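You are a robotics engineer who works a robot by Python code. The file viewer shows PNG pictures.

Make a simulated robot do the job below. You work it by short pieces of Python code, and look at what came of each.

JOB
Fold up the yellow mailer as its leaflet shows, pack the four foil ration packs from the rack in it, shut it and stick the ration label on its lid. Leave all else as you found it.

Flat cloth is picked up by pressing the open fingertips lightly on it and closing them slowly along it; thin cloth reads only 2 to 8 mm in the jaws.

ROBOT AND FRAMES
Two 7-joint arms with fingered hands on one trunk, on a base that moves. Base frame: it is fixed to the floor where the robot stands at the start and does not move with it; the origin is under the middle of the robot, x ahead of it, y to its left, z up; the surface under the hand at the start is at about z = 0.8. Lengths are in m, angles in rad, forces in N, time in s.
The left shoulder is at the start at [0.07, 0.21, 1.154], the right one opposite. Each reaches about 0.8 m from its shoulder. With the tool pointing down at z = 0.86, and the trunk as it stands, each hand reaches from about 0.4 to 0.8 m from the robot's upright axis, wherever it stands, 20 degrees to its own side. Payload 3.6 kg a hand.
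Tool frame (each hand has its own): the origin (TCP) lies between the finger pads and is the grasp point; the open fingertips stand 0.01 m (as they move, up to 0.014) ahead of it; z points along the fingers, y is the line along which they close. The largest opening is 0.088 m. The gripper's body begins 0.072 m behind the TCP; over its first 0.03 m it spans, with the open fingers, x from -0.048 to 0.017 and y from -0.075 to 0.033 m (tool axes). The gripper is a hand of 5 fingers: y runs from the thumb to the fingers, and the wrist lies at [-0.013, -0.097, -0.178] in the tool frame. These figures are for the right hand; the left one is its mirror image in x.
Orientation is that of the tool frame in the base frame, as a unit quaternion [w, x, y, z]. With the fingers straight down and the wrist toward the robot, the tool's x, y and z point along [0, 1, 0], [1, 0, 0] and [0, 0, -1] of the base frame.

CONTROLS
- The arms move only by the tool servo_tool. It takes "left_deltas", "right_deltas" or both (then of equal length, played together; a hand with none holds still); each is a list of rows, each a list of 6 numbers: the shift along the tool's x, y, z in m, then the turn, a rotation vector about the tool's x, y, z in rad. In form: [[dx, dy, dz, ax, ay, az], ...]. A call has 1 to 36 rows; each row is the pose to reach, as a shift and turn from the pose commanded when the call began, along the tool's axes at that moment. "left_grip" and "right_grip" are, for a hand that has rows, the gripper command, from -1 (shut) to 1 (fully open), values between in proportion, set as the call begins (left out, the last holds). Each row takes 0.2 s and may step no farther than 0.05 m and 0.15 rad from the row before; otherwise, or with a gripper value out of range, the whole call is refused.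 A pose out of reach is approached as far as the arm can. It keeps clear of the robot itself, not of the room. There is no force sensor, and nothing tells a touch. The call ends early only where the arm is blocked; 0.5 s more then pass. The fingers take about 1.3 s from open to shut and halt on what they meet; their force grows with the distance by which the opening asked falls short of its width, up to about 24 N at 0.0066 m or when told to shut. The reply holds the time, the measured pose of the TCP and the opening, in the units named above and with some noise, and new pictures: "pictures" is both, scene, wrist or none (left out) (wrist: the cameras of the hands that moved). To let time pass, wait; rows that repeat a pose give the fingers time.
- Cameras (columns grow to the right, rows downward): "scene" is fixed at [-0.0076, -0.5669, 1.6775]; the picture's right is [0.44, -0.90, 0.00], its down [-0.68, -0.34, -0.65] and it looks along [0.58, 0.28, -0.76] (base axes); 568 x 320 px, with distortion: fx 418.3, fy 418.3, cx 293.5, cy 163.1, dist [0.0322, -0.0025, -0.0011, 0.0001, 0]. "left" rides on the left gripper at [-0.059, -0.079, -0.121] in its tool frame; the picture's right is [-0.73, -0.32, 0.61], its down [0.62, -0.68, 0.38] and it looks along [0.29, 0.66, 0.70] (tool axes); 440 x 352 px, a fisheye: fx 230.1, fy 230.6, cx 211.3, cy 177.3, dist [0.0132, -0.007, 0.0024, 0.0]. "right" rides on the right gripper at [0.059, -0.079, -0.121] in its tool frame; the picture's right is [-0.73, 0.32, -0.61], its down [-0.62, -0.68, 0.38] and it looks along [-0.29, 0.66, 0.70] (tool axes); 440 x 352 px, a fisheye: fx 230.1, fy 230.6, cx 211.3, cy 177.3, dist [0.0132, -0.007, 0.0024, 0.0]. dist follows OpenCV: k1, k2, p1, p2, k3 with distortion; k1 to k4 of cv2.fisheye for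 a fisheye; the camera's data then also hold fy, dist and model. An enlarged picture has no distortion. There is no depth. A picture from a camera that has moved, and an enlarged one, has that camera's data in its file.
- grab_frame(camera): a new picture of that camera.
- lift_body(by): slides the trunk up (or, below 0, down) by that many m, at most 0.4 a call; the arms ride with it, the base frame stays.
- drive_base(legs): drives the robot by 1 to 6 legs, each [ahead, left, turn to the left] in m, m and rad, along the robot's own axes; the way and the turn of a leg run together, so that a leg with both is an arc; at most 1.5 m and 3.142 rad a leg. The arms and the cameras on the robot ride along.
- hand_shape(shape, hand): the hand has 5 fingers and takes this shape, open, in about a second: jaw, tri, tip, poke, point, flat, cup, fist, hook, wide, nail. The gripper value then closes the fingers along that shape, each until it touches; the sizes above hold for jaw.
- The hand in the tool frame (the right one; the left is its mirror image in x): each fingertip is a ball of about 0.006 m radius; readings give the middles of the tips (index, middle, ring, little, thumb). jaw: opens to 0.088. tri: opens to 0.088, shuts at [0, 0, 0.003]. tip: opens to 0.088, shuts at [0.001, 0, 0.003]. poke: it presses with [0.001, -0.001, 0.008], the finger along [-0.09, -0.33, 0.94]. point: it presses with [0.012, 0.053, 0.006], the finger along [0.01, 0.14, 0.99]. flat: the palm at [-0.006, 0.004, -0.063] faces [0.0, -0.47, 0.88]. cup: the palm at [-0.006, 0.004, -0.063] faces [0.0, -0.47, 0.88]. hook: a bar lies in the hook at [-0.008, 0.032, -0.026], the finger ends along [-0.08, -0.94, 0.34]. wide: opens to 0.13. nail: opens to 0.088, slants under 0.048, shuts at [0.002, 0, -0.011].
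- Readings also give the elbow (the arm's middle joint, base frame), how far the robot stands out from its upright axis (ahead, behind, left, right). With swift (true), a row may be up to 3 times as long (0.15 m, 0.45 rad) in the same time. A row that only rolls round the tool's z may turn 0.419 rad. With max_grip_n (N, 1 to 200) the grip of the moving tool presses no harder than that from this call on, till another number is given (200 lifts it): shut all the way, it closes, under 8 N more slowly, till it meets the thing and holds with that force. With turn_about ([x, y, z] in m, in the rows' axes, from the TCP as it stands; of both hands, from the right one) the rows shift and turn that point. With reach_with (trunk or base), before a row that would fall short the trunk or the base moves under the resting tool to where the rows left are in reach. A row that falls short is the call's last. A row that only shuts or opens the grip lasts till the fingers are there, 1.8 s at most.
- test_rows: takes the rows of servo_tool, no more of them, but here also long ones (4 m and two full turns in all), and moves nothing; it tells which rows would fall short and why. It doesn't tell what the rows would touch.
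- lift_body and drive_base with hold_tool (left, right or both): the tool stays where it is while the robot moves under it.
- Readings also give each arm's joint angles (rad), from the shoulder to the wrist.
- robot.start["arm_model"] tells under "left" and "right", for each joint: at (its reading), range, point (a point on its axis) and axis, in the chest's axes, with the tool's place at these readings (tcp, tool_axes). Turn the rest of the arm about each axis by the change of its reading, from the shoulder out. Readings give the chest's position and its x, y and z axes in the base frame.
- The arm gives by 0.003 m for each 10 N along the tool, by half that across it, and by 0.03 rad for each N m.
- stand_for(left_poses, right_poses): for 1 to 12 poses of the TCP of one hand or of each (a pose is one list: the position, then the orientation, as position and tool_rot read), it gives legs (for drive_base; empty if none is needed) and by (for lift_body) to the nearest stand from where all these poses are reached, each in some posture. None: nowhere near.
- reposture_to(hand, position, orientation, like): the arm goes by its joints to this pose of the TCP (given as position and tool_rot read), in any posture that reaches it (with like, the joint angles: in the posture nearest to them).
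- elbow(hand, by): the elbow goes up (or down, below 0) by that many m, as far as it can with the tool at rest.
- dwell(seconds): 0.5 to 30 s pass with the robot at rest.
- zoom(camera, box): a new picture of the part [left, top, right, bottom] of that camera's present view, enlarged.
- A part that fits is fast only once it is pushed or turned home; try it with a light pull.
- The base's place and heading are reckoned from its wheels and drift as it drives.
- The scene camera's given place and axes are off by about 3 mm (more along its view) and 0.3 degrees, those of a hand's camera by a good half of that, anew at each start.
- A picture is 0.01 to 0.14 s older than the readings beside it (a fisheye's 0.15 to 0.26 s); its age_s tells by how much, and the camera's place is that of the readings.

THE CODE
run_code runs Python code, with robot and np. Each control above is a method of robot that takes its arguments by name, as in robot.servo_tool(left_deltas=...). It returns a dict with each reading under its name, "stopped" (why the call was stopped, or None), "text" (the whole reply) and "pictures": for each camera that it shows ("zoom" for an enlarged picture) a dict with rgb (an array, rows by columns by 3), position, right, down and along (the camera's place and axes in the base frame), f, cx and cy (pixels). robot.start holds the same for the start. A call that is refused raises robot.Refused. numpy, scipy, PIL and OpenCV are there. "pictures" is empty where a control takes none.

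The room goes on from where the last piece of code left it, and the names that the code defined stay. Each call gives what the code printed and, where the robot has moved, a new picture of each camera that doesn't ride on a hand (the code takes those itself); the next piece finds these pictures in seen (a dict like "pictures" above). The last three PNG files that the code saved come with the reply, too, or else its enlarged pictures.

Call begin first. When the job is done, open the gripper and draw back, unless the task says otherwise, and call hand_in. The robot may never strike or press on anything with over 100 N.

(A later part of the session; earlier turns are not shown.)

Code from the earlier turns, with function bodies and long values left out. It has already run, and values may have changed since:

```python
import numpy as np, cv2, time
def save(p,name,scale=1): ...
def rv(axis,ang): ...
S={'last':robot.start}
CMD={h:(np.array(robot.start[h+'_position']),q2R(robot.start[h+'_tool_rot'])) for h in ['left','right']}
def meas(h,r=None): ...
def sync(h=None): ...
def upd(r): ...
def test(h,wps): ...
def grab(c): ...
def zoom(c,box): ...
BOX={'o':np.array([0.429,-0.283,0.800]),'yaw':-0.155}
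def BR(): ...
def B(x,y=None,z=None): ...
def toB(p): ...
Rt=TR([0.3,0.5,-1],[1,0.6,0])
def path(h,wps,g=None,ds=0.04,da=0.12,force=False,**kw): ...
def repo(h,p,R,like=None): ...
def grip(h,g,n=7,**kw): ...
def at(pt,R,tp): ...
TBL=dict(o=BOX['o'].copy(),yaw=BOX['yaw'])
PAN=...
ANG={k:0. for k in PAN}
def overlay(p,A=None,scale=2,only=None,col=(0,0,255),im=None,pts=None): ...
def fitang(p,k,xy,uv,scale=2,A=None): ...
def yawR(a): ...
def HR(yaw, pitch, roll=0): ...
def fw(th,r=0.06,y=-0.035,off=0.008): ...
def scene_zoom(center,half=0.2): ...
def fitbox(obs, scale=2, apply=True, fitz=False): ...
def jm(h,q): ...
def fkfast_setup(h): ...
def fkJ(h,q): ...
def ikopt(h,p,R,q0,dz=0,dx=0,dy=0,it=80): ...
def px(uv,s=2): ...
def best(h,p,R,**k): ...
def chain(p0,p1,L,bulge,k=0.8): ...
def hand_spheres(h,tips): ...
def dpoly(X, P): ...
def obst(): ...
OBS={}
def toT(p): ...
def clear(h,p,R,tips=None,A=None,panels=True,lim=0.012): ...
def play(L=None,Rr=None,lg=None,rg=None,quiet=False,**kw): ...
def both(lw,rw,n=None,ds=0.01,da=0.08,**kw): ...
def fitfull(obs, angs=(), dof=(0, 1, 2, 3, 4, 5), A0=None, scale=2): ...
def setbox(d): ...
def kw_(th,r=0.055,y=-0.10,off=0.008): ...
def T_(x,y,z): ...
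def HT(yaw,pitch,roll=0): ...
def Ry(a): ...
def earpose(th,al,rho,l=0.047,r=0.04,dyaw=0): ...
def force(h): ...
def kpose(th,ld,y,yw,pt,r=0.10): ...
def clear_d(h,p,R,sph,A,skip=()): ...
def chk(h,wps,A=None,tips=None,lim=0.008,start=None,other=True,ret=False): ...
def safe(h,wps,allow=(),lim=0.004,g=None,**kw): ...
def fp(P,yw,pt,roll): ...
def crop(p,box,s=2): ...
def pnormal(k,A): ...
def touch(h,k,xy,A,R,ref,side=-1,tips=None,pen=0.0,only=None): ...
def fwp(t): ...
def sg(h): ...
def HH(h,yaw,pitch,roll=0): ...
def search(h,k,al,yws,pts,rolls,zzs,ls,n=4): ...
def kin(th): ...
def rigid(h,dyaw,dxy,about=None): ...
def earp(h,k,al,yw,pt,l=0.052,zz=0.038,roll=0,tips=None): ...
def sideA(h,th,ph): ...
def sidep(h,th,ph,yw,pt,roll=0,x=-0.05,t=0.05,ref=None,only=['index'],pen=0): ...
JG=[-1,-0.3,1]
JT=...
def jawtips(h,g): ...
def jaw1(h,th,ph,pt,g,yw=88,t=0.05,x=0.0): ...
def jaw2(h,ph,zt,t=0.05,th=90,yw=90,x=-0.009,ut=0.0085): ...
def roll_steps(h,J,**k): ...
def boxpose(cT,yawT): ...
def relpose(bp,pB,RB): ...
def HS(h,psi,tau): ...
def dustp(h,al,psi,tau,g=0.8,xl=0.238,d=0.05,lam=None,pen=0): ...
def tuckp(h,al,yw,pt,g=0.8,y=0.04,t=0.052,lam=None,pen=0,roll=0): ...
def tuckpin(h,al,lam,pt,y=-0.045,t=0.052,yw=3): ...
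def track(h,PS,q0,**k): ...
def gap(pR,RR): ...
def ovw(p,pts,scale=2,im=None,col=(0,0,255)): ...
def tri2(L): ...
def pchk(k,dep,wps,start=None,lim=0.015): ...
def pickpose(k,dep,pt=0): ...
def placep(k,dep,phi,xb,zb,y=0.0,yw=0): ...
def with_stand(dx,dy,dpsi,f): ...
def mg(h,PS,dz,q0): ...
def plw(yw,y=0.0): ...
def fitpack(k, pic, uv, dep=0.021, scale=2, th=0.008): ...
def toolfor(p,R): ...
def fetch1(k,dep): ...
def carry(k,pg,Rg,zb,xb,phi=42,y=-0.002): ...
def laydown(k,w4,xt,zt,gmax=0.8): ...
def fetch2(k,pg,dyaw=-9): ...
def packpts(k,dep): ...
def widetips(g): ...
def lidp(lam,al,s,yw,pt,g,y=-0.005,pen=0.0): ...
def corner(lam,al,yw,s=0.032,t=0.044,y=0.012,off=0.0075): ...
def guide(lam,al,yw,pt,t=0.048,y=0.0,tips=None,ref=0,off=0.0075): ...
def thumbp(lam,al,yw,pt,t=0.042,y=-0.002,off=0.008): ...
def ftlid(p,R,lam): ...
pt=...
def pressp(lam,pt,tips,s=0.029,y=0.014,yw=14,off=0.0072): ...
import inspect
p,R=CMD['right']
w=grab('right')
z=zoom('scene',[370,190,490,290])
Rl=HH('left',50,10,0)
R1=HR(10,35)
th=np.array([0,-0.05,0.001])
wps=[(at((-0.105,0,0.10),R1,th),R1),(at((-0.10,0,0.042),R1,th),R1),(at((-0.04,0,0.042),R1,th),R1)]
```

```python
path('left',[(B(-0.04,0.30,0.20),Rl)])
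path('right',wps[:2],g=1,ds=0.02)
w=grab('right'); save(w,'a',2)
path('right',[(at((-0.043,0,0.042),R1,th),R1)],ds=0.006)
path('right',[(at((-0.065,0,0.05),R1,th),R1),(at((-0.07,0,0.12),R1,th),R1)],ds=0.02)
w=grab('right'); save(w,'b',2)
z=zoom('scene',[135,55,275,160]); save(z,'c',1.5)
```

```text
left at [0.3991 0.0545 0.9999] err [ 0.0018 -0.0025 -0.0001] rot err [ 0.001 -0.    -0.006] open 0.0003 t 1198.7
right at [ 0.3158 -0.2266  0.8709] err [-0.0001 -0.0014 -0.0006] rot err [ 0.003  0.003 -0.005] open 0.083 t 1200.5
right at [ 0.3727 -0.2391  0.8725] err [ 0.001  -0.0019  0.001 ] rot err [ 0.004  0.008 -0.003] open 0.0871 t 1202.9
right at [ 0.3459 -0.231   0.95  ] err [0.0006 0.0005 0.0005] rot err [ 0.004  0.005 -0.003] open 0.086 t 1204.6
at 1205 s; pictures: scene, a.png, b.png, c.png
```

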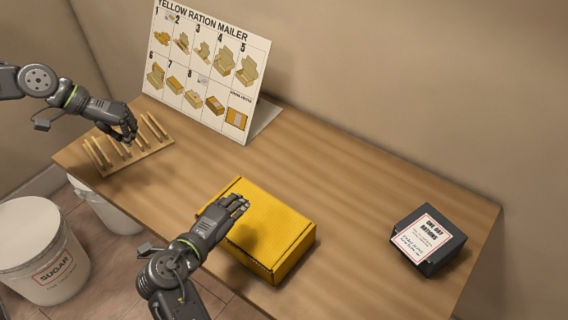

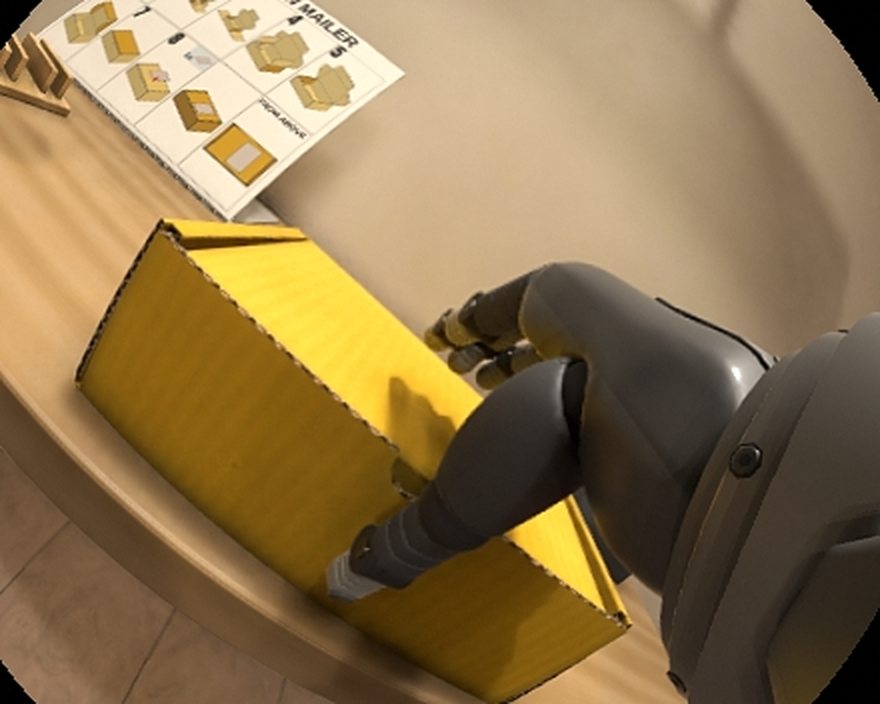

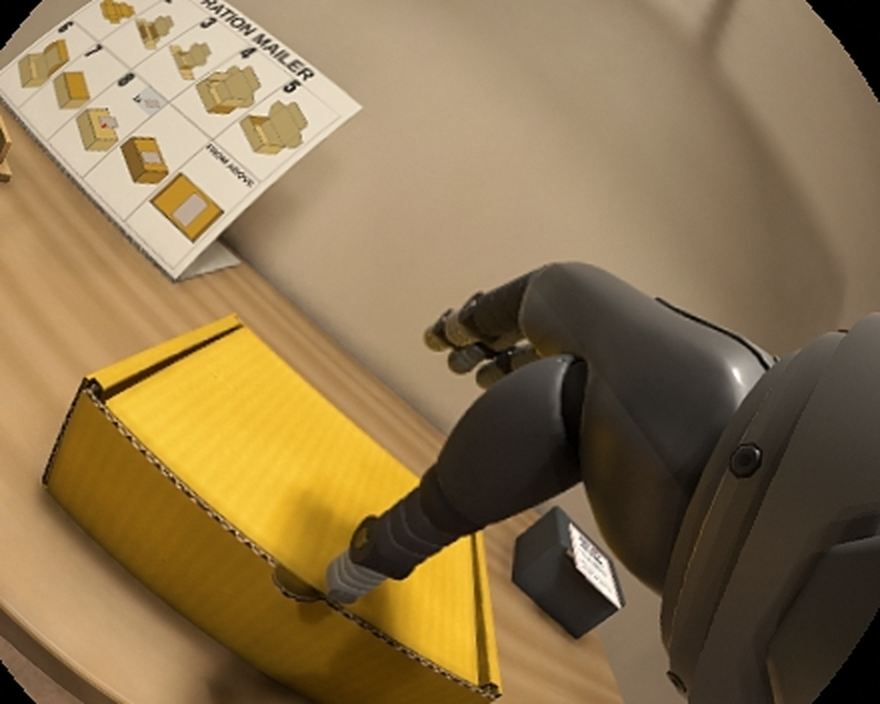

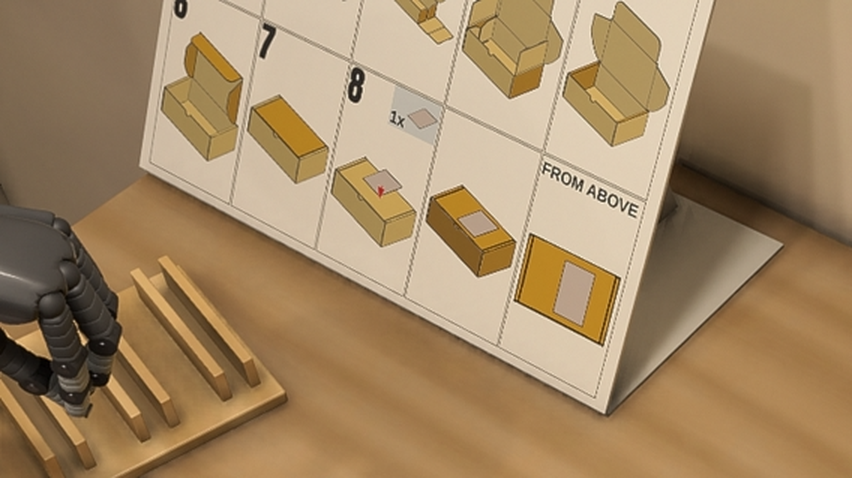

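```python
z=zoom('scene',[210,98,262,134]); save(z,'a',1.0); print(z['rgb'].shape); ZL=z
z=zoom('scene',[178,82,232,122]); save(z,'b',2.0)
im=cv2.resize(np.ascontiguousarray(ZL['rgb']),None,fx=3,fy=3,interpolation=cv2.INTER_CUBIC); save(im,'a')
print({k:(np.round(np.array(v[2]).min(0),4),np.round(np.array(v[2]).max(0),4)) for k,v in PAN.items()})
```

```text
(319, 568, 3)
{'base': (array([-0.075 , -0.1165]), array([0.075 , 0.1165])), 'F': (array([-0.148, -0.112]), array([-0.075,  0.112])), 'K': (array([ 0.075, -0.112]), array([0.149, 0.112])), 'lid': (array([ 0.149, -0.104]), array([0.293, 0.104])), 'tuck': (array([ 0.293, -0.1  ]), array([0.362, 0.1  ])), 'eFL': (array([-0.146,  0.112]), array([-0.077,  0.182])), 'eKL': (array([0.077, 0.112]), array([0.146, 0.182])), 'dL': (array([0.151, 0.104]), array([0.286, 0.17 ])), 'sL': (array([-0.075 ,  0.1165]), array([0.075, 0.19 ])), 'rL': (array([-0.071,  0.19 ]), array([0.071, 0.198])), 'iL': (array([-0.071,  0.198]), array([0.071, 0.27 ])), 'eFR': (array([-0.146, -0.182]), array([-0.077, -0.112])), 'eKR': (array([ 0.077, -0.182]), array([ 0.146, -0.112])), 'dR': (array([ 0.151, -0.17 ]), array([ 0.286, -0.104])), 'sR': (array([-0.075, -0.19 ]), array([ 0.075 , -0.1165])), 'rR': (array([-0.071, -0.198]), array([ 0.071, -0.19 ])), 'iR': (array([-0.071, -0.27 ]), array([ 0.071, -0.198]))}
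at 1205 s; pictures: b.png, a.png
```

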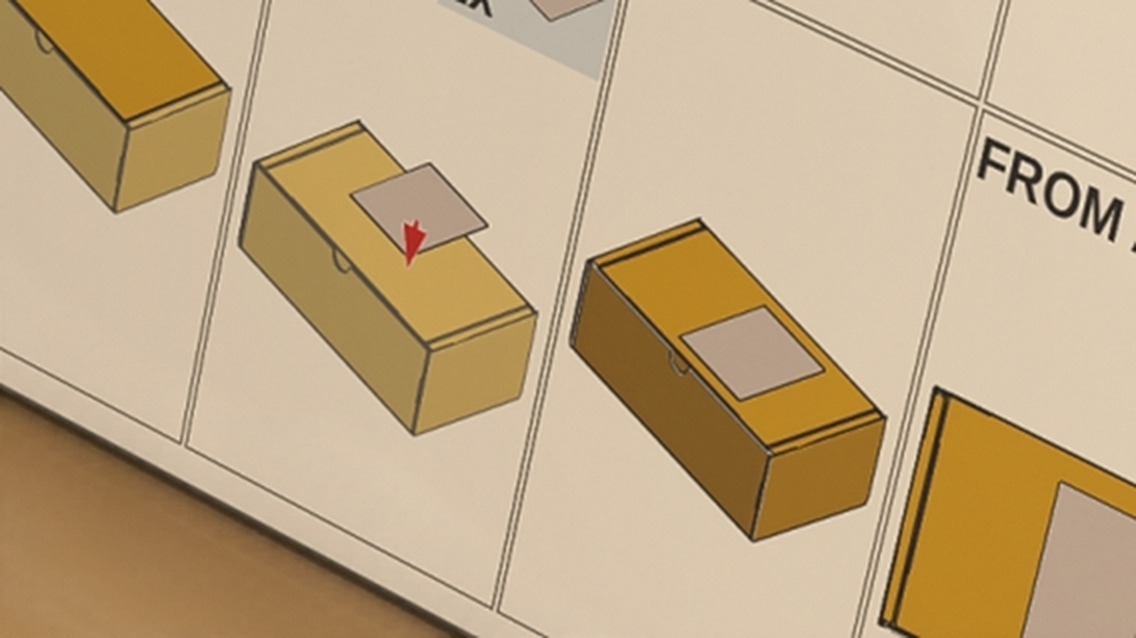

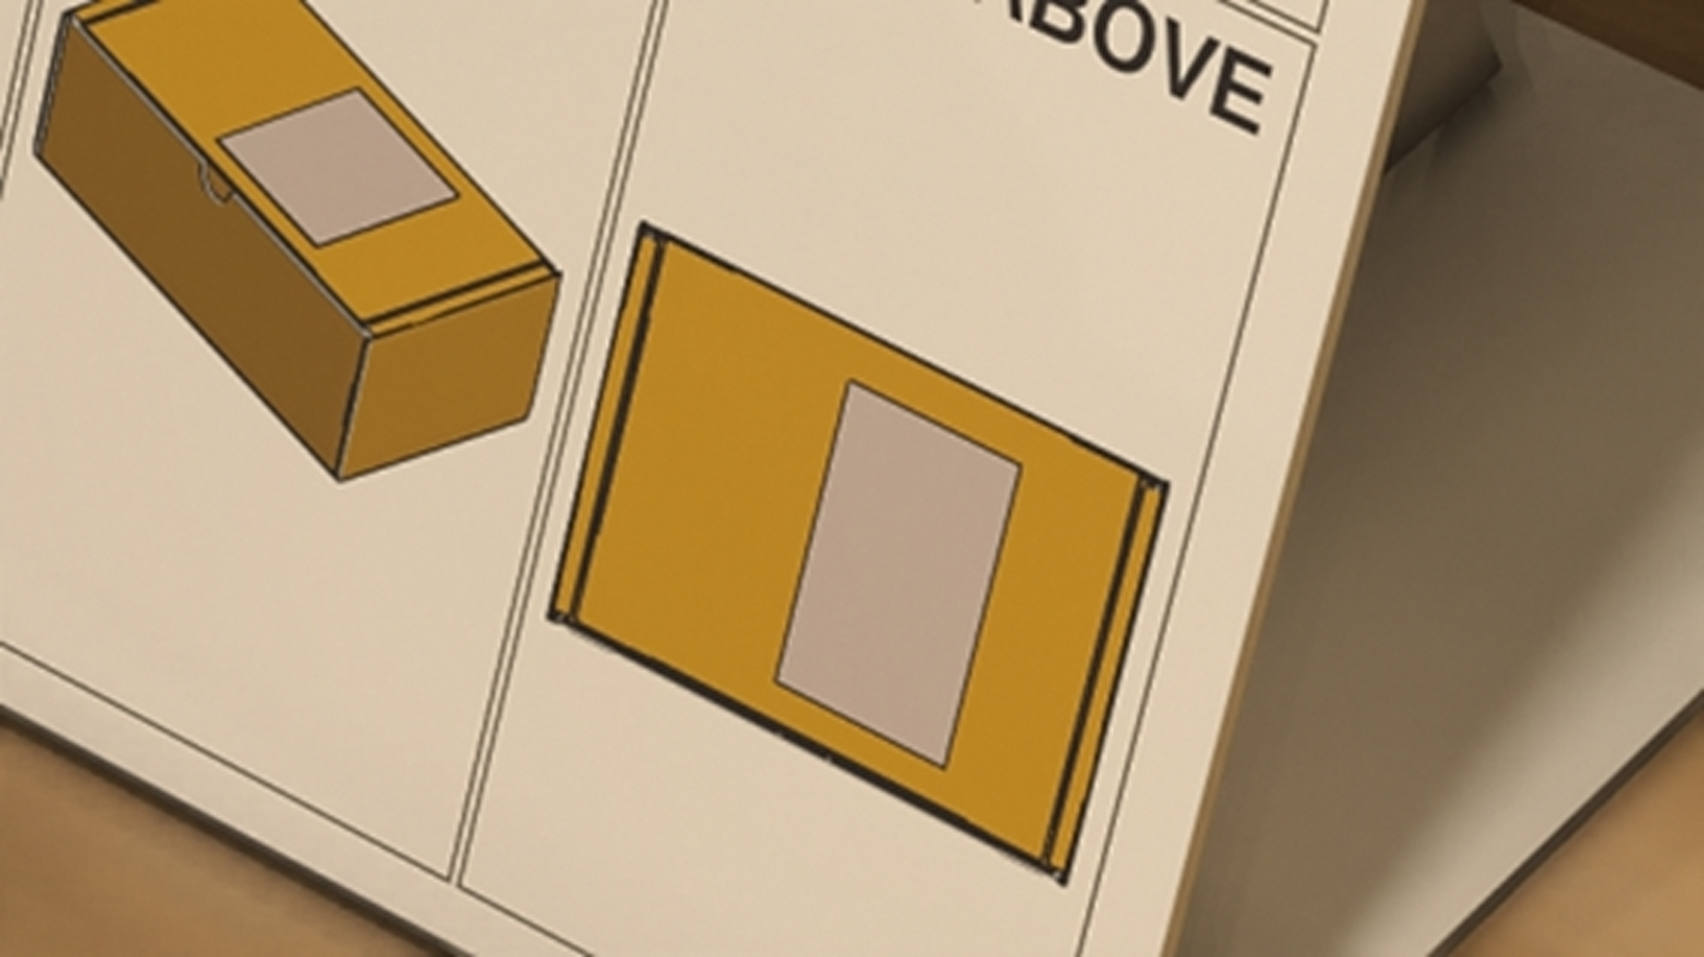

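```python
src=np.float32([[642,224],[1168,484],[1065,884],[549,618]]); dst=np.float32([[76,118],[76,-118],[-76,-118],[-76,118]])
H=cv2.getPerspectiveTransform(src,dst)
lab=cv2.perspectiveTransform(np.float32([[[850,380],[1021,466],[945,768],[776,681]]]),H)[0]; print(lab, lab.mean(0))
# palm-up orientation
def PU(yaw,down,roll=0,frame=None):
    # tool z forward (yawed, pitched down), tool y down
    F=rv([0,0,1],TBL['yaw']) if frame is None else frame
    R0=np.c_[[0,-1,0],[0,0,-1],[1,0,0]].astype(float)
    assert abs(np.linalg.det(R0)-1)<1e-6
    return F@yawR(yaw)@rv([0,1,0],np.radians(down))@rv([1,0,0],np.radians(roll))@R0
print(toT([*S['last']['robot x, y, heading'][:2],0.8]), np.degrees(S['last']['robot x, y, heading'][2]-TBL['yaw']))
pL=T_(0.115,-0.294,0.072)
for (dx,dy,dp) in [(0,0,0),(0.1,0,0),(0.15,0,0),(0.1,-0.1,0),(0.1,-0.2,0),(0.15,-0.1,-10)]:
  for dz in (0,-0.1,-0.2):
    o=[]
    for R in (PU(-18,0),PU(-18,15),PU(0,0),PU(20,0),HT(-18,65),HT(10,65)):
        q,e,m,el=with_stand(dx,dy,dp,lambda: min([ikopt('right',pL,R,q0,dz=dz) for q0 in (S['last']['right_joint angles'],[0.5,0.3,0,1.3,1.5,0,0],[0.5,0.3,0,1.3,-1.5,0,0],[0.5,0.3,0,1.3,0,0,-1.5],[0.5,0.3,0,1.3,0,0,1.5])],key=lambda a:(a[1]>0.002,-a[2] if a[1]<=0.002 else a[1])))
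        o.append(round(m if e<0.002 else -e*10,2))
    print(dx,dy,dp,dz,o)
```

```text
[[ 58.0452  18.0292]
 [ 57.6955 -58.6548]
 [-57.4861 -58.692 ]
 [-57.3785  18.139 ]] [  0.219  -20.2947]
[-0.5755  0.0401  0.    ] -14.954198452914486
0 0 0 0 [np.float64(0.66), np.float64(0.6), np.float64(0.77), np.float64(0.61), np.float64(-0.52), np.float64(-0.18)]
0 0 0 -0.1 [np.float64(0.58), np.float64(0.52), np.float64(0.8), np.float64(0.9), np.float64(0.63), np.float64(0.82)]
0 0 0 -0.2 [np.float64(0.49), np.float64(0.42), np.float64(0.7), np.float64(0.78), np.float64(0.63), np.float64(0.95)]
0.1 0 0 0 [np.float64(0.44), np.float64(0.46), np.float64(0.79), np.float64(0.7), np.float64(0.55), np.float64(0.86)]
0.1 0 0 -0.1 [np.float64(0.34), np.float64(0.39), np.float64(0.66), np.float64(0.72), np.float64(0.56), np.float64(1.03)]
0.1 0 0 -0.2 [np.float64(0.32), np.float64(0.37), np.float64(0.58), np.float64(0.39), np.float64(0.52), np.float64(0.8)]
0.15 0 0 0 [np.float64(0.31), np.float64(0.37), np.float64(0.67), np.float64(0.76), np.float64(0.54), np.float64(0.89)]
0.15 0 0 -0.1 [np.float64(0.23), np.float64(0.33), np.float64(0.55), np.float64(0.67), np.float64(0.74), np.float64(0.82)]
0.15 0 0 -0.2 [np.float64(0.24), np.float64(0.33), np.float64(0.47), np.float64(0.56), np.float64(0.49), np.float64(0.59)]
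0.1 -0.1 0 0 [np.float64(0.33), np.float64(0.41), np.float64(0.63), np.float64(0.82), np.float64(0.38), np.float64(0.74)]
0.1 -0.1 0 -0.1 [np.float64(0.23), np.float64(0.33), np.float64(0.5), np.float64(0.78), np.float64(0.52), np.float64(0.91)]
0.1 -0.1 0 -0.2 [np.float64(0.24), np.float64(0.3), np.float64(0.46), np.float64(0.7), np.float64(0.34), np.float64(0.82)]
0.1 -0.2 0 0 [np.float64(-1.1), np.float64(-1.16), np.float64(0.52), np.float64(0.65), np.float64(-1.37), np.float64(0.53)]
0.1 -0.2 0 -0.1 [np.float64(-0.56), np.float64(-0.72), np.float64(0.41), np.float64(0.74), np.float64(-0.44), np.float64(0.69)]
0.1 -0.2 0 -0.2 [np.float64(-0.42), np.float64(-0.6), np.float64(0.4), np.float64(0.69), np.float64(-0.09), np.float64(0.73)]
0.15 -0.1 -10 0 [np.float64(0.28), np.float64(-0.1), np.float64(0.58), np.float64(0.77), np.float64(-0.17), np.float64(0.67)]
0.15 -0.1 -10 -0.1 [np.float64(0.21), np.float64(0.26), np.float64(0.43), np.float64(0.78), np.float64(0.47), np.float64(0.8)]
0.15 -0.1 -10 -0.2 [np.float64(0.21), np.float64(0.25), np.float64(0.41), np.float64(0.74), np.float64(0.3), np.float64(0.77)]
at 1205 s; pictures: none, as the robot has not moved
```

```python
print(S['last']['right_joint angles'])
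for q0 in (S['last']['right_joint angles'],[0.5,0.3,0,1.3,1.5,0,0],[0.5,0.3,0,1.3,-1.5,0,0],[0.5,0.3,0,1.3,0,0,-1.5],[0.5,0.3,0,1.3,0,0,1.5]):
    q,e,m,el=ikopt('right',pL,PU(-18,0),q0); print(q.round(2),round(e,4),round(m,2),toT(B(el)).round(2))
BOX['o']=B(0.041,0,0)
R2=HT(10,35)
wps=[(T_(-0.08,-0.05,0.22),R2),(T_(0.0,-0.25,0.25),HT(0,45))]
chk('right',wps); print(test('right',wps))
wps2=wps+[(T_(0.02,-0.27,0.25),HS('right',10,10)),(T_(0.02,-0.27,0.22),PU(-10,10))]
print(test('right',wps2))
```

```text
[0.639, 0.173, -1.276, 1.922, -0.391, -1.232, 1.096]
[ 1.11  0.26 -1.56  0.84  0.32 -0.65 -1.81] 0.0 0.66 [-0.31 -0.3   0.28]
[ 1.86  0.1   2.57  2.21  2.13 -1.41 -0.23] 1.066 0.0 [-0.28 -0.3   0.47]
[ 1.11  0.26 -1.55  0.84  0.32 -0.65 -1.82] 0.0 0.66 [-0.31 -0.3   0.28]
[ 1.1   0.25 -1.53  0.84  0.31 -0.65 -1.83] 0.0 0.66 [-0.31 -0.3   0.28]
[ 0.62  0.1   0.09  1.1  -0.34 -0.84  3.  ] 0.2607 0.0 [-0.38 -0.26  0.19]
chk right clear
every row is in reach
right fingertips at the last pose, as now bent (base frame): [[0.424, -0.529, 1.084], [0.423, -0.543, 1.083], [0.419, -0.556, 1.085], [0.404, -0.567, 1.095], [0.352, -0.522, 1.013]]
every row is in reach
right fingertips at the last pose, as now bent (base frame): [[0.396, -0.553, 0.97], [0.401, -0.54, 0.97], [0.403, -0.526, 0.971], [0.393, -0.509, 0.976], [0.413, -0.554, 1.07]]
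at 1205 s; pictures: scene
```

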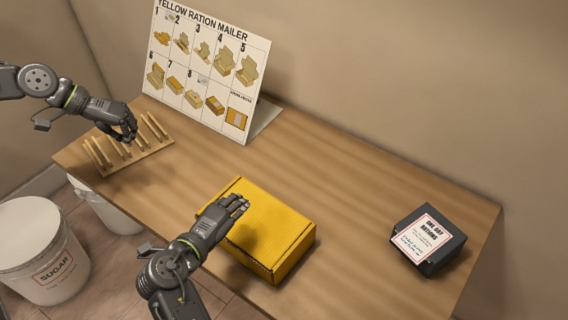

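```python
path('right',wps[:1]); WA=grab('right')
path('right',[(T_(0.0,-0.27,0.25),HT(0,30))]); robot.dwell(seconds=0.5); WB=grab('right'); save(WB,'a',2)
path('right',[(T_(0.02,-0.27,0.25),HS('right',10,10)),(T_(0.02,-0.27,0.20),PU(-10,10))],g=0)
robot.dwell(seconds=0.5); WC=grab('right'); save(WC,'b',2); print(S['last']['right_joint angles'])
```

```text
right at [ 0.3373 -0.3132  1.017 ] err [-0.0005  0.0031 -0.003 ] rot err [0.001 0.    0.   ] open 0.086 t 1206.1
right at [ 0.3857 -0.5461  1.0477] err [ 0.0029 -0.0001 -0.0023] rot err [0.005 0.002 0.001] open 0.086 t 1207.8
right at [ 0.4043 -0.5498  1.0102] err [ 0.0017 -0.0007  0.0102] rot err [-0.303  0.058  0.101] open 0.0434 t 1214.2
!! right hand out of reach, approached as far as the arm can: row 27 (row 27: the arm would meet the robot's body; short by 0.002 m and 0.087 rad)
[0.504, -0.215, -0.065, 1.717, -0.312, -1.41, 2.841]
at 1215 s; pictures: scene, a.png, b.png
```

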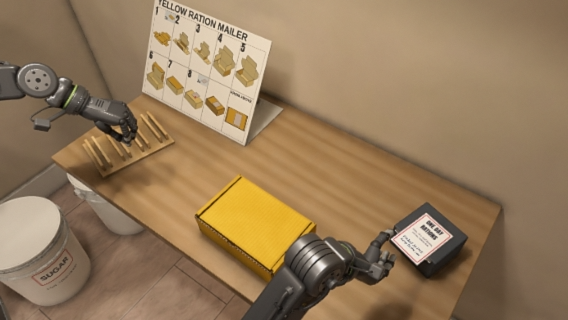

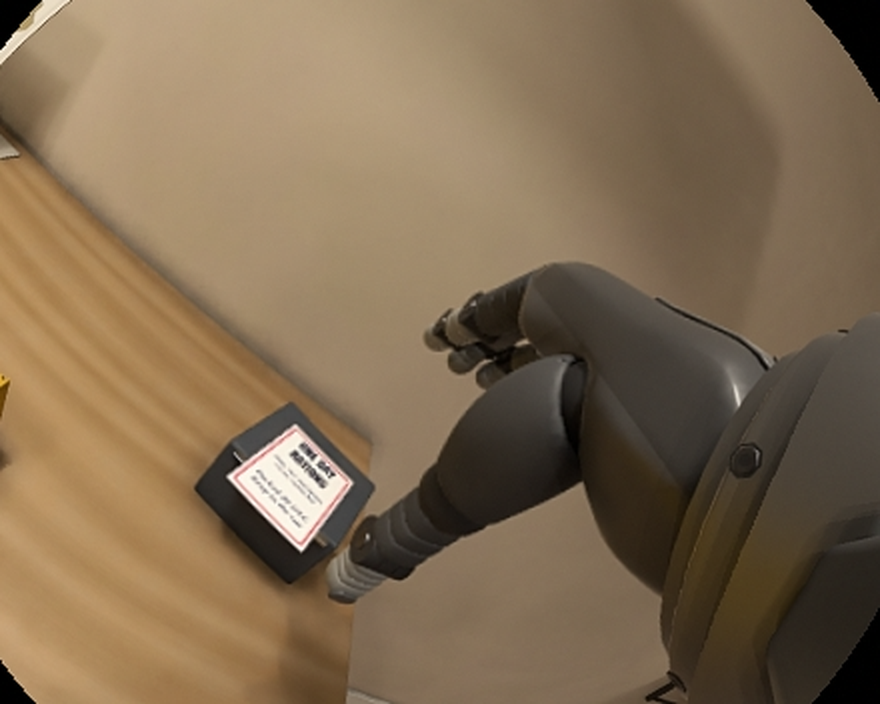

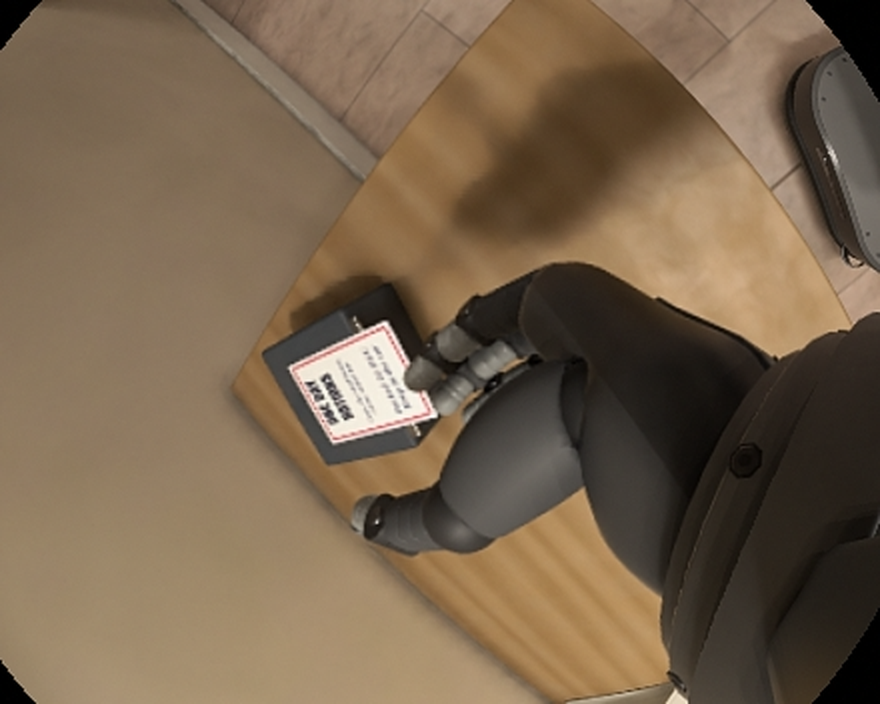

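```python
sync('right')
ZC=zoom('right',[115,130,235,240]); save(ZC,'a',2); print(ZC['rgb'].shape)
p,R=CMD['right']; path('right',[(p+[0,0,0.10],R)])
pt=T_(0.03,-0.28,0.28); Rt=PU(-10,20)
q,e,m,el=ikopt('right',pt,Rt,[1.11,0.26,-1.55,0.84,0.32,-0.65,-1.82]); print(q.round(2),e,m)
try: repo('right',pt,Rt,like=q)
except robot.Refused as ex: print(ex)
```

```text
(440, 440, 3)
right hand would fall short: row 1 (row 1: the arm would meet the robot's body; short by 0.101 m and 0.0 rad; another posture of the arm reaches the last pose; with reach_with the robot looks for a place from which the rows are in reach)
Traceback (most recent call last):
  File "code259", line 3, in <module>
    p,R=CMD['right']; path('right',[(p+[0,0,0.10],R)])
                      ~~~~^^^^^^^^^^^^^^^^^^^^^^^^^^^^
  File "code12", line 8, in path
    if not force and not ok(h,wps): raise RuntimeError('not reachable')
                                    ^^^^^^^^^^^^^^^^^^^^^^^^^^^^^^^^^^^
RuntimeError: not reachable
at 1215 s; pictures: scene, a.png
```

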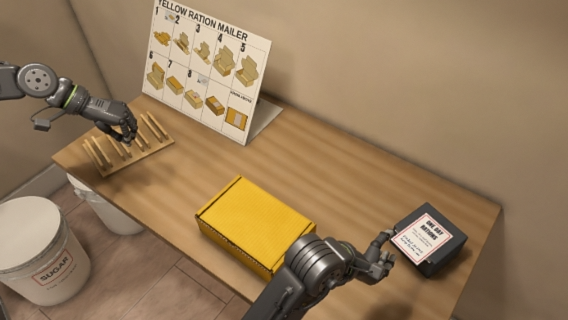

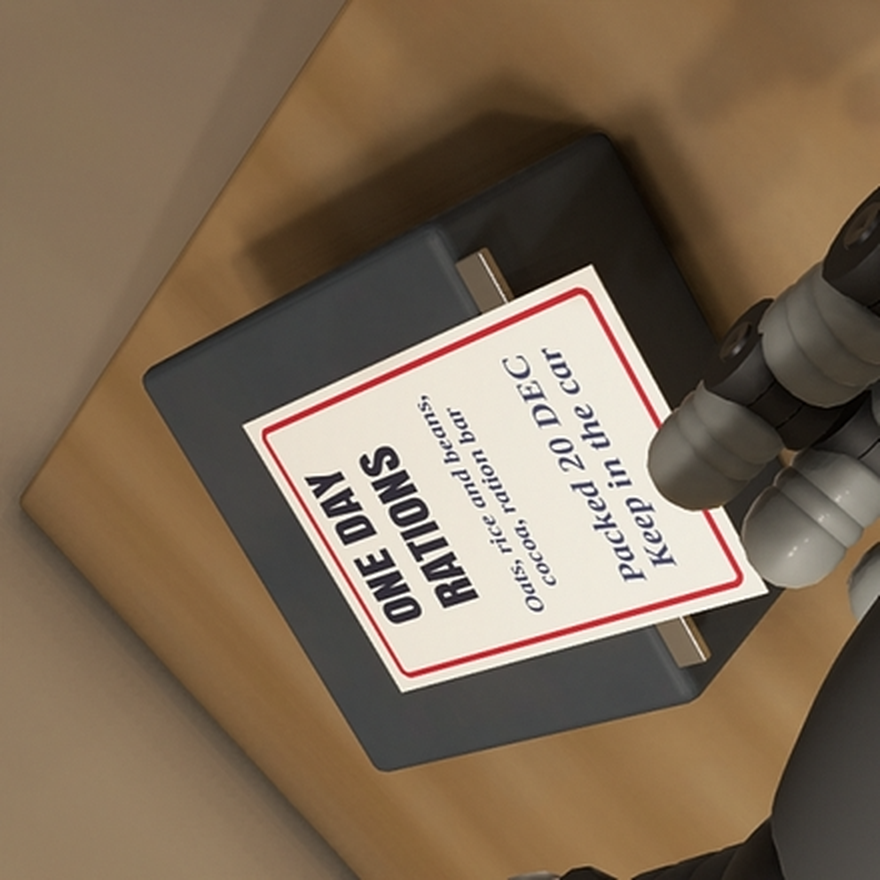

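```python
r=upd(robot.lift_body(by=0.10)); sync(); print(r['stopped'],toT(meas('right')[0]),r['chest position'])
pt=T_(0.03,-0.28,0.30); Rt=PU(-10,20)
q,e,m,el=ikopt('right',pt,Rt,[1.11,0.26,-1.55,0.84,0.32,-0.65,-1.82]); print(q.round(2),e,m)
try: repo('right',pt,Rt,like=q)
except robot.Refused as ex: print(ex)
print(S['last']['right_elbow'])
```

```text
None [ 0.0222 -0.2713  0.3084] [-0.1357, -0.1524, 1.3142]
[ 1.65  0.59 -1.89  1.54  1.13 -0.95 -2.08] 3.885780586188048e-16 0.4588246473141565
right None [ 0.0635 -0.3006  0.2999] [1.604, 0.606, -1.824, 1.548, 1.091, -0.991, -2.084]
[0.0225, -0.6219, 1.3187]
at 1221 s; pictures: scene
```

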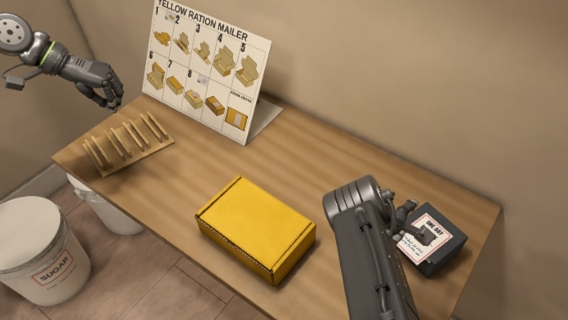

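```python
r=upd(robot.lift_body(by=-0.10)); sync(); print(r['stopped'],toT(meas('right')[0]),r['chest position'])
path('right',[(T_(0.03,-0.36,0.14),PU(0,0))]); robot.dwell(seconds=0.5); WD=grab('right'); save(WD,'a',2)
path('right',[(T_(0.04,-0.27,0.085),PU(-18,0))],ds=0.025); robot.dwell(seconds=0.5); WE=grab('right'); save(WE,'b',2); print(S['last']['right_joint angles'])
```

```text
None [ 0.0299 -0.2797  0.2006] [-0.137, -0.1532, 1.2173]
right at [ 0.3955 -0.6381  0.9394] err [-0.0031  0.0015 -0.0006] rot err [-0.001  0.005 -0.004] open 0.0436 t 1224.2
right at [ 0.4199 -0.5505  0.8852] err [-0.0025  0.0017  0.0002] rot err [ 0.002 -0.    -0.001] open 0.0436 t 1226.4
[1.124, 0.496, -1.66, 1.417, 0.194, -0.955, -1.578]
at 1227 s; pictures: scene, a.png, b.png
```

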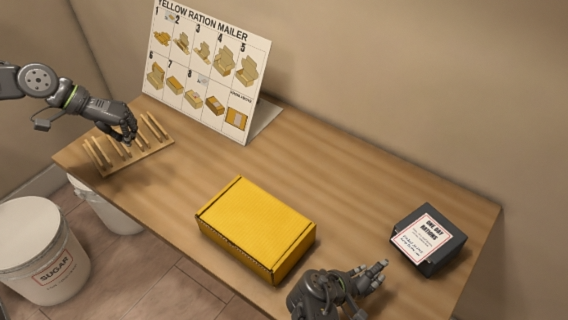

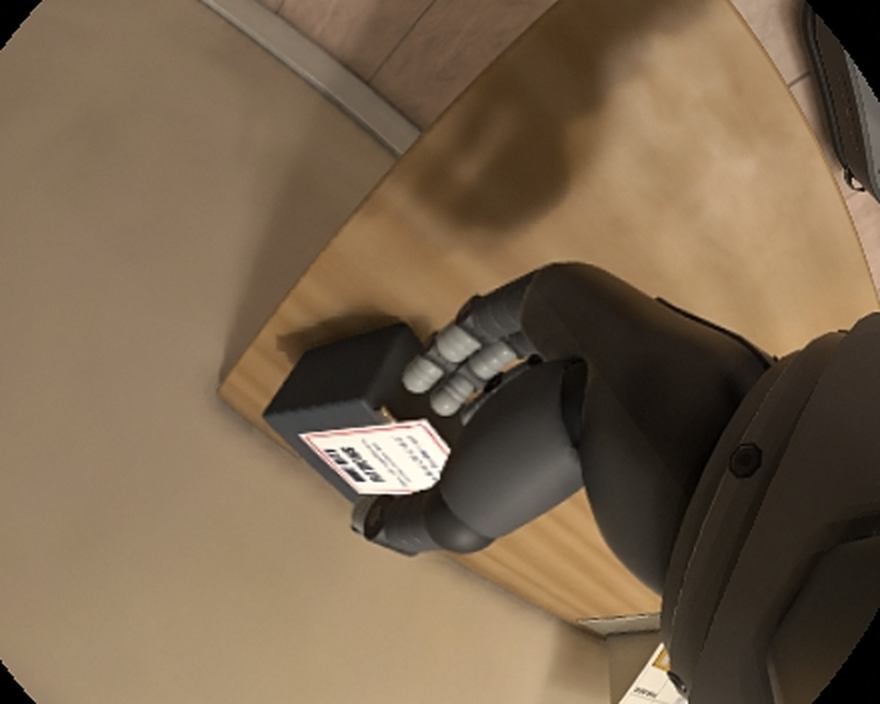

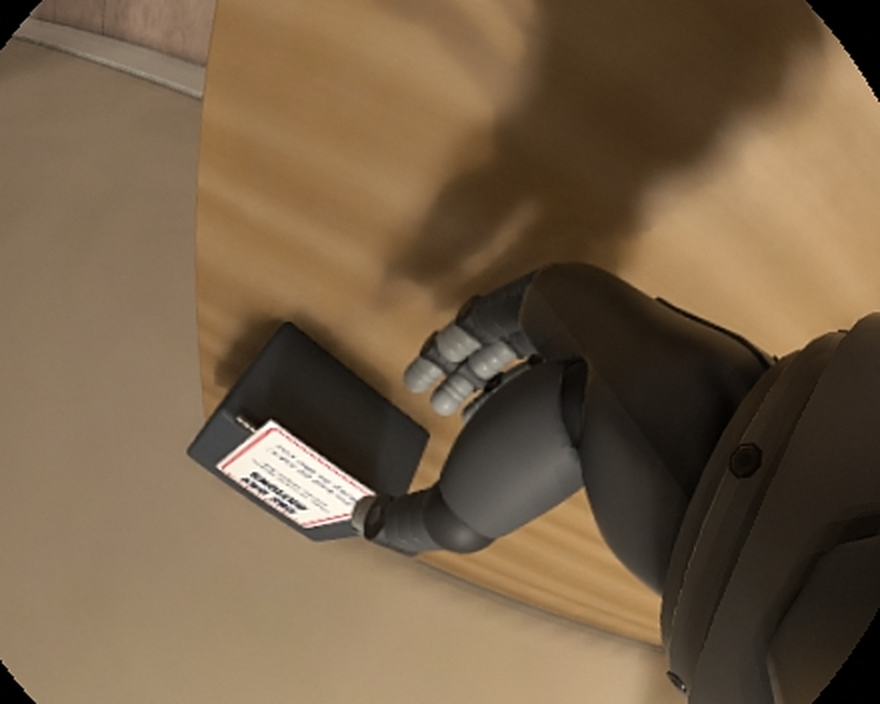

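```python
grip('right',1,n=5); robot.dwell(seconds=0.5)
ZE=zoom('right',[90,160,220,290]); save(ZE,'a',2)
print(toT(ZE['position']),toT(ZC['position']))
path('right',[(T_(0.03,-0.39,0.12),PU(0,0))],ds=0.025); robot.dwell(seconds=0.5)
ZD=zoom('right',[130,160,250,280]); save(ZD,'b',2)
ZS=zoom('scene',[380,195,480,285]); save(ZS,'c',2)
```

```text
right at [ 0.42   -0.5509  0.8849] err [-0.0024  0.0013 -0.0001] rot err [-0.    -0.     0.003] open 0.0821 t 1232.9
[-0.0948 -0.2881  0.165 ] [-0.0879 -0.289   0.3187]
right at [ 0.3933 -0.6691  0.9199] err [-0.0007  0.0001 -0.0001] rot err [ 0.     0.006 -0.001] open 0.0821 t 1235.3
at 1236 s; pictures: scene, a.png, b.png, c.png
```

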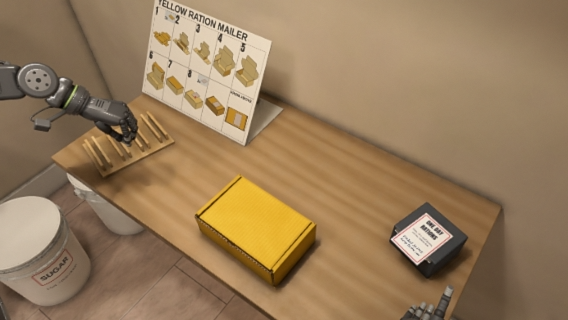

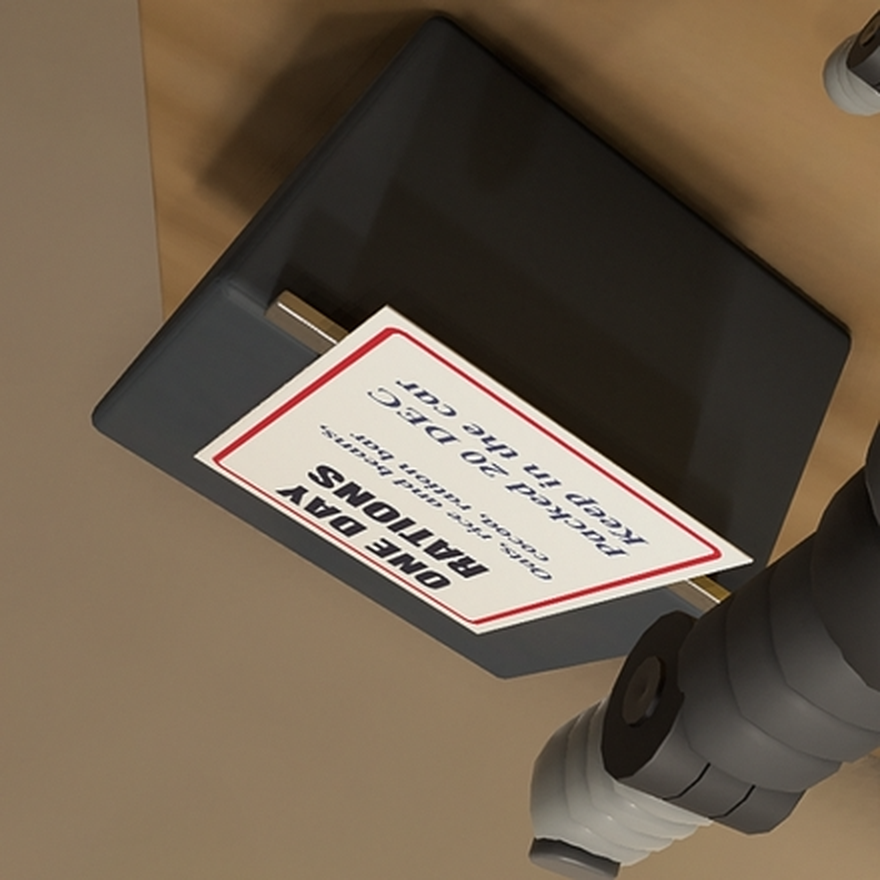

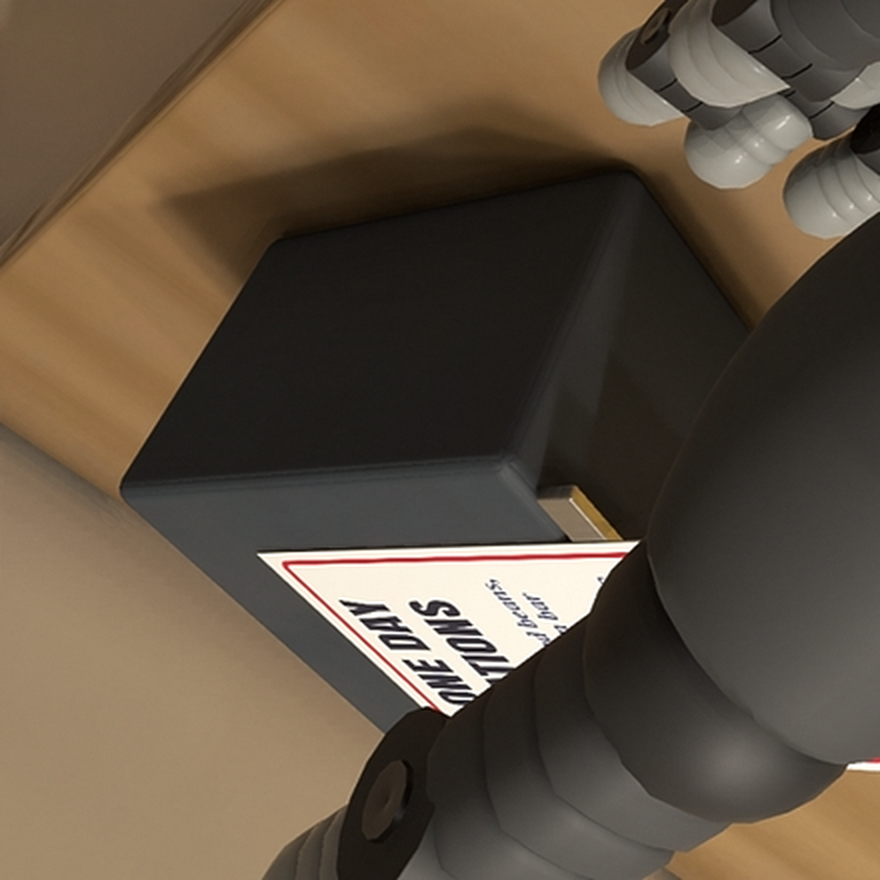

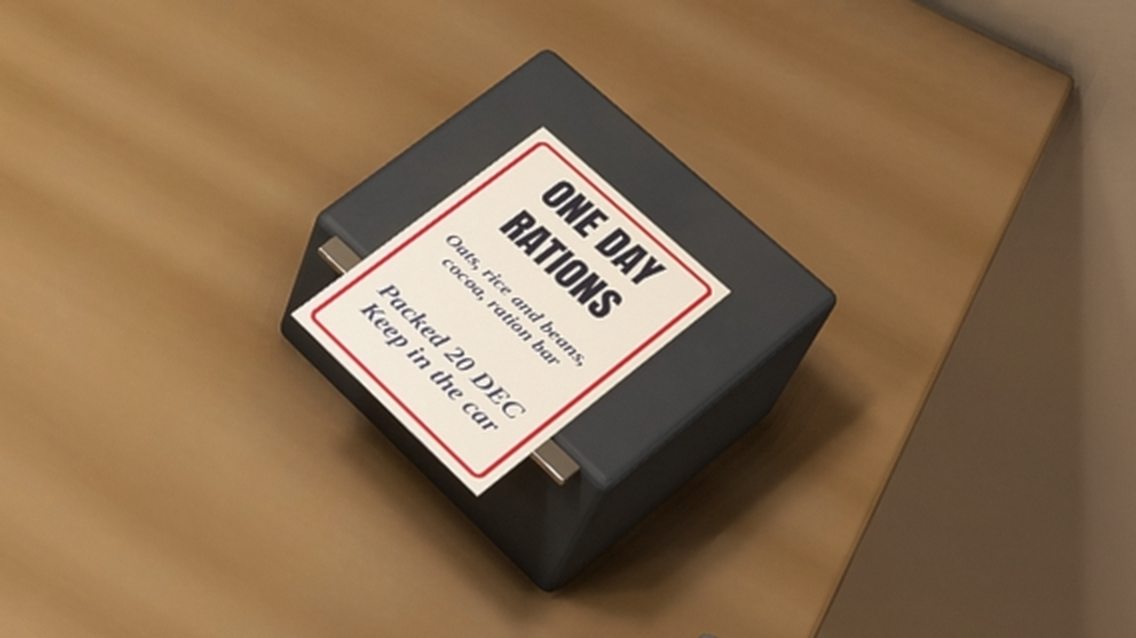

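```python
pts={'TL':[(ZC,(402,692),2),(ZE,(478,633),2)],
'TR':[(ZC,(243,424),2),(ZE,(194,456),2),(ZD,(258,552),2)],
'BR':[(ZC,(592,265),2),(ZE,(387,306),2)],
'BL':[(ZC,(767,592),2),(ZE,(753,561),2)],
'barR':[(ZC,(485,248),2),(ZE,(286,291),2),(ZD,(575,487),2)],
'dispFRtop':[(ZC,(435,228),2),(ZE,(226,283),2),(ZD,(505,462),2)],
'dispFRbot':[(ZC,(603,131),2),(ZE,(438,12),2),(ZD,(630,168),2)],
'dispBRtop':[(ZC,(142,377),2),(ZE,(91,420),2),(ZD,(120,490),2)]}
LP={}
for k,v in pts.items():
    x,res=tri2(v); LP[k]=x; print(k,toT(x).round(4),res)
print(np.linalg.norm(LP['TL']-LP['BL']),np.linalg.norm(LP['TR']-LP['BR']),np.linalg.norm(LP['TL']-LP['TR']),np.linalg.norm(LP['BL']-LP['BR']))
a=toT((LP['TL']+LP['TR'])/2)-toT((LP['BL']+LP['BR'])/2); print(np.degrees(np.arctan2(a[1],a[0])))
a=toT(LP['BL'])-toT(LP['BR']); print(np.degrees(np.arctan2(a[1],a[0]))-90)
print(JG,JT[:,0],JT[:,1],JT[:,4])
```

```text
TL [ 0.2231 -0.2834  0.0773] [0.0, 0.0]
TR [ 0.2004 -0.3547  0.0772] [0.3, 0.3, 0.4]
BR [ 0.0939 -0.3209  0.0771] [0.2, 0.2]
BL [ 0.1164 -0.2498  0.0772] [0.1, 0.1]
barR [ 0.1132 -0.3392  0.0738] [0.4, 0.2, 0.3]
dispFRtop [ 0.1195 -0.3497  0.0742] [0.3, 0.5, 0.3]
dispFRbot [ 0.1193 -0.3507  0.0039] [0.2, 0.3, 0.3]
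dispBRtop [ 0.2186 -0.3817  0.075 ] [0.3, 0.1, 0.2]
0.11192540956222362 0.11172923069927689 0.0747860977522712 0.07454790372952846
-17.55081432150461
-17.59204370714255
[-1, -0.3, 1] [[0.005  0.006  0.003 ]
 [0.0047 0.0203 0.004 ]
 [0.005  0.049  0.002 ]] [[-0.009   0.006   0.003 ]
 [-0.0086  0.021   0.0031]
 [-0.009   0.05    0.003 ]] [[ 0.     -0.007   0.003 ]
 [ 0.0003 -0.0225  0.0031]
 [ 0.     -0.05    0.001 ]]
at 1236 s; pictures: none, as the robot has not moved
```

```python
LO=(LP['BL']+LP['BR'])/2; LYAW=-17.6
LRm=rv([0,0,1],TBL['yaw'])@yawR(LYAW)
def L_(x,y,z): return LO+LRm@np.array([x,y,z],float)
RP=PU(LYAW,0)
path('right',[(L_(-0.07,-0.02,0.02),RP),(L_(-0.025,0,-0.001),RP)],g=-0.3,ds=0.025)
grip('right',-0.3,n=3); robot.dwell(seconds=0.5)
Z1=zoom('right',[110,160,250,300]); 
im=ovw(Z1,[LP[k] for k in LP],2); 
p,R=meas('right'); im=ovw(Z1,[p+R@np.array(t) for t in S['last']['right_fingertips']],2,im,(0,255,0)); save(im,'a')
print((p-LO)@LRm)
ZS=zoom('scene',[360,195,470,295]); save(ZS,'c',2)
```

```text
right at [ 0.4617 -0.5653  0.8772] err [-0.0003  0.001   0.001 ] rot err [-0.003  0.007  0.004] open 0.0317 t 1238.0
right at [ 0.4618 -0.5654  0.8772] err [-0.0002  0.0009  0.001 ] rot err [-0.002  0.006  0.003] open 0.0317 t 1238.6
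[-0.0255  0.0007  0.    ]
at 1239 s; pictures: scene, a.png, c.png
```

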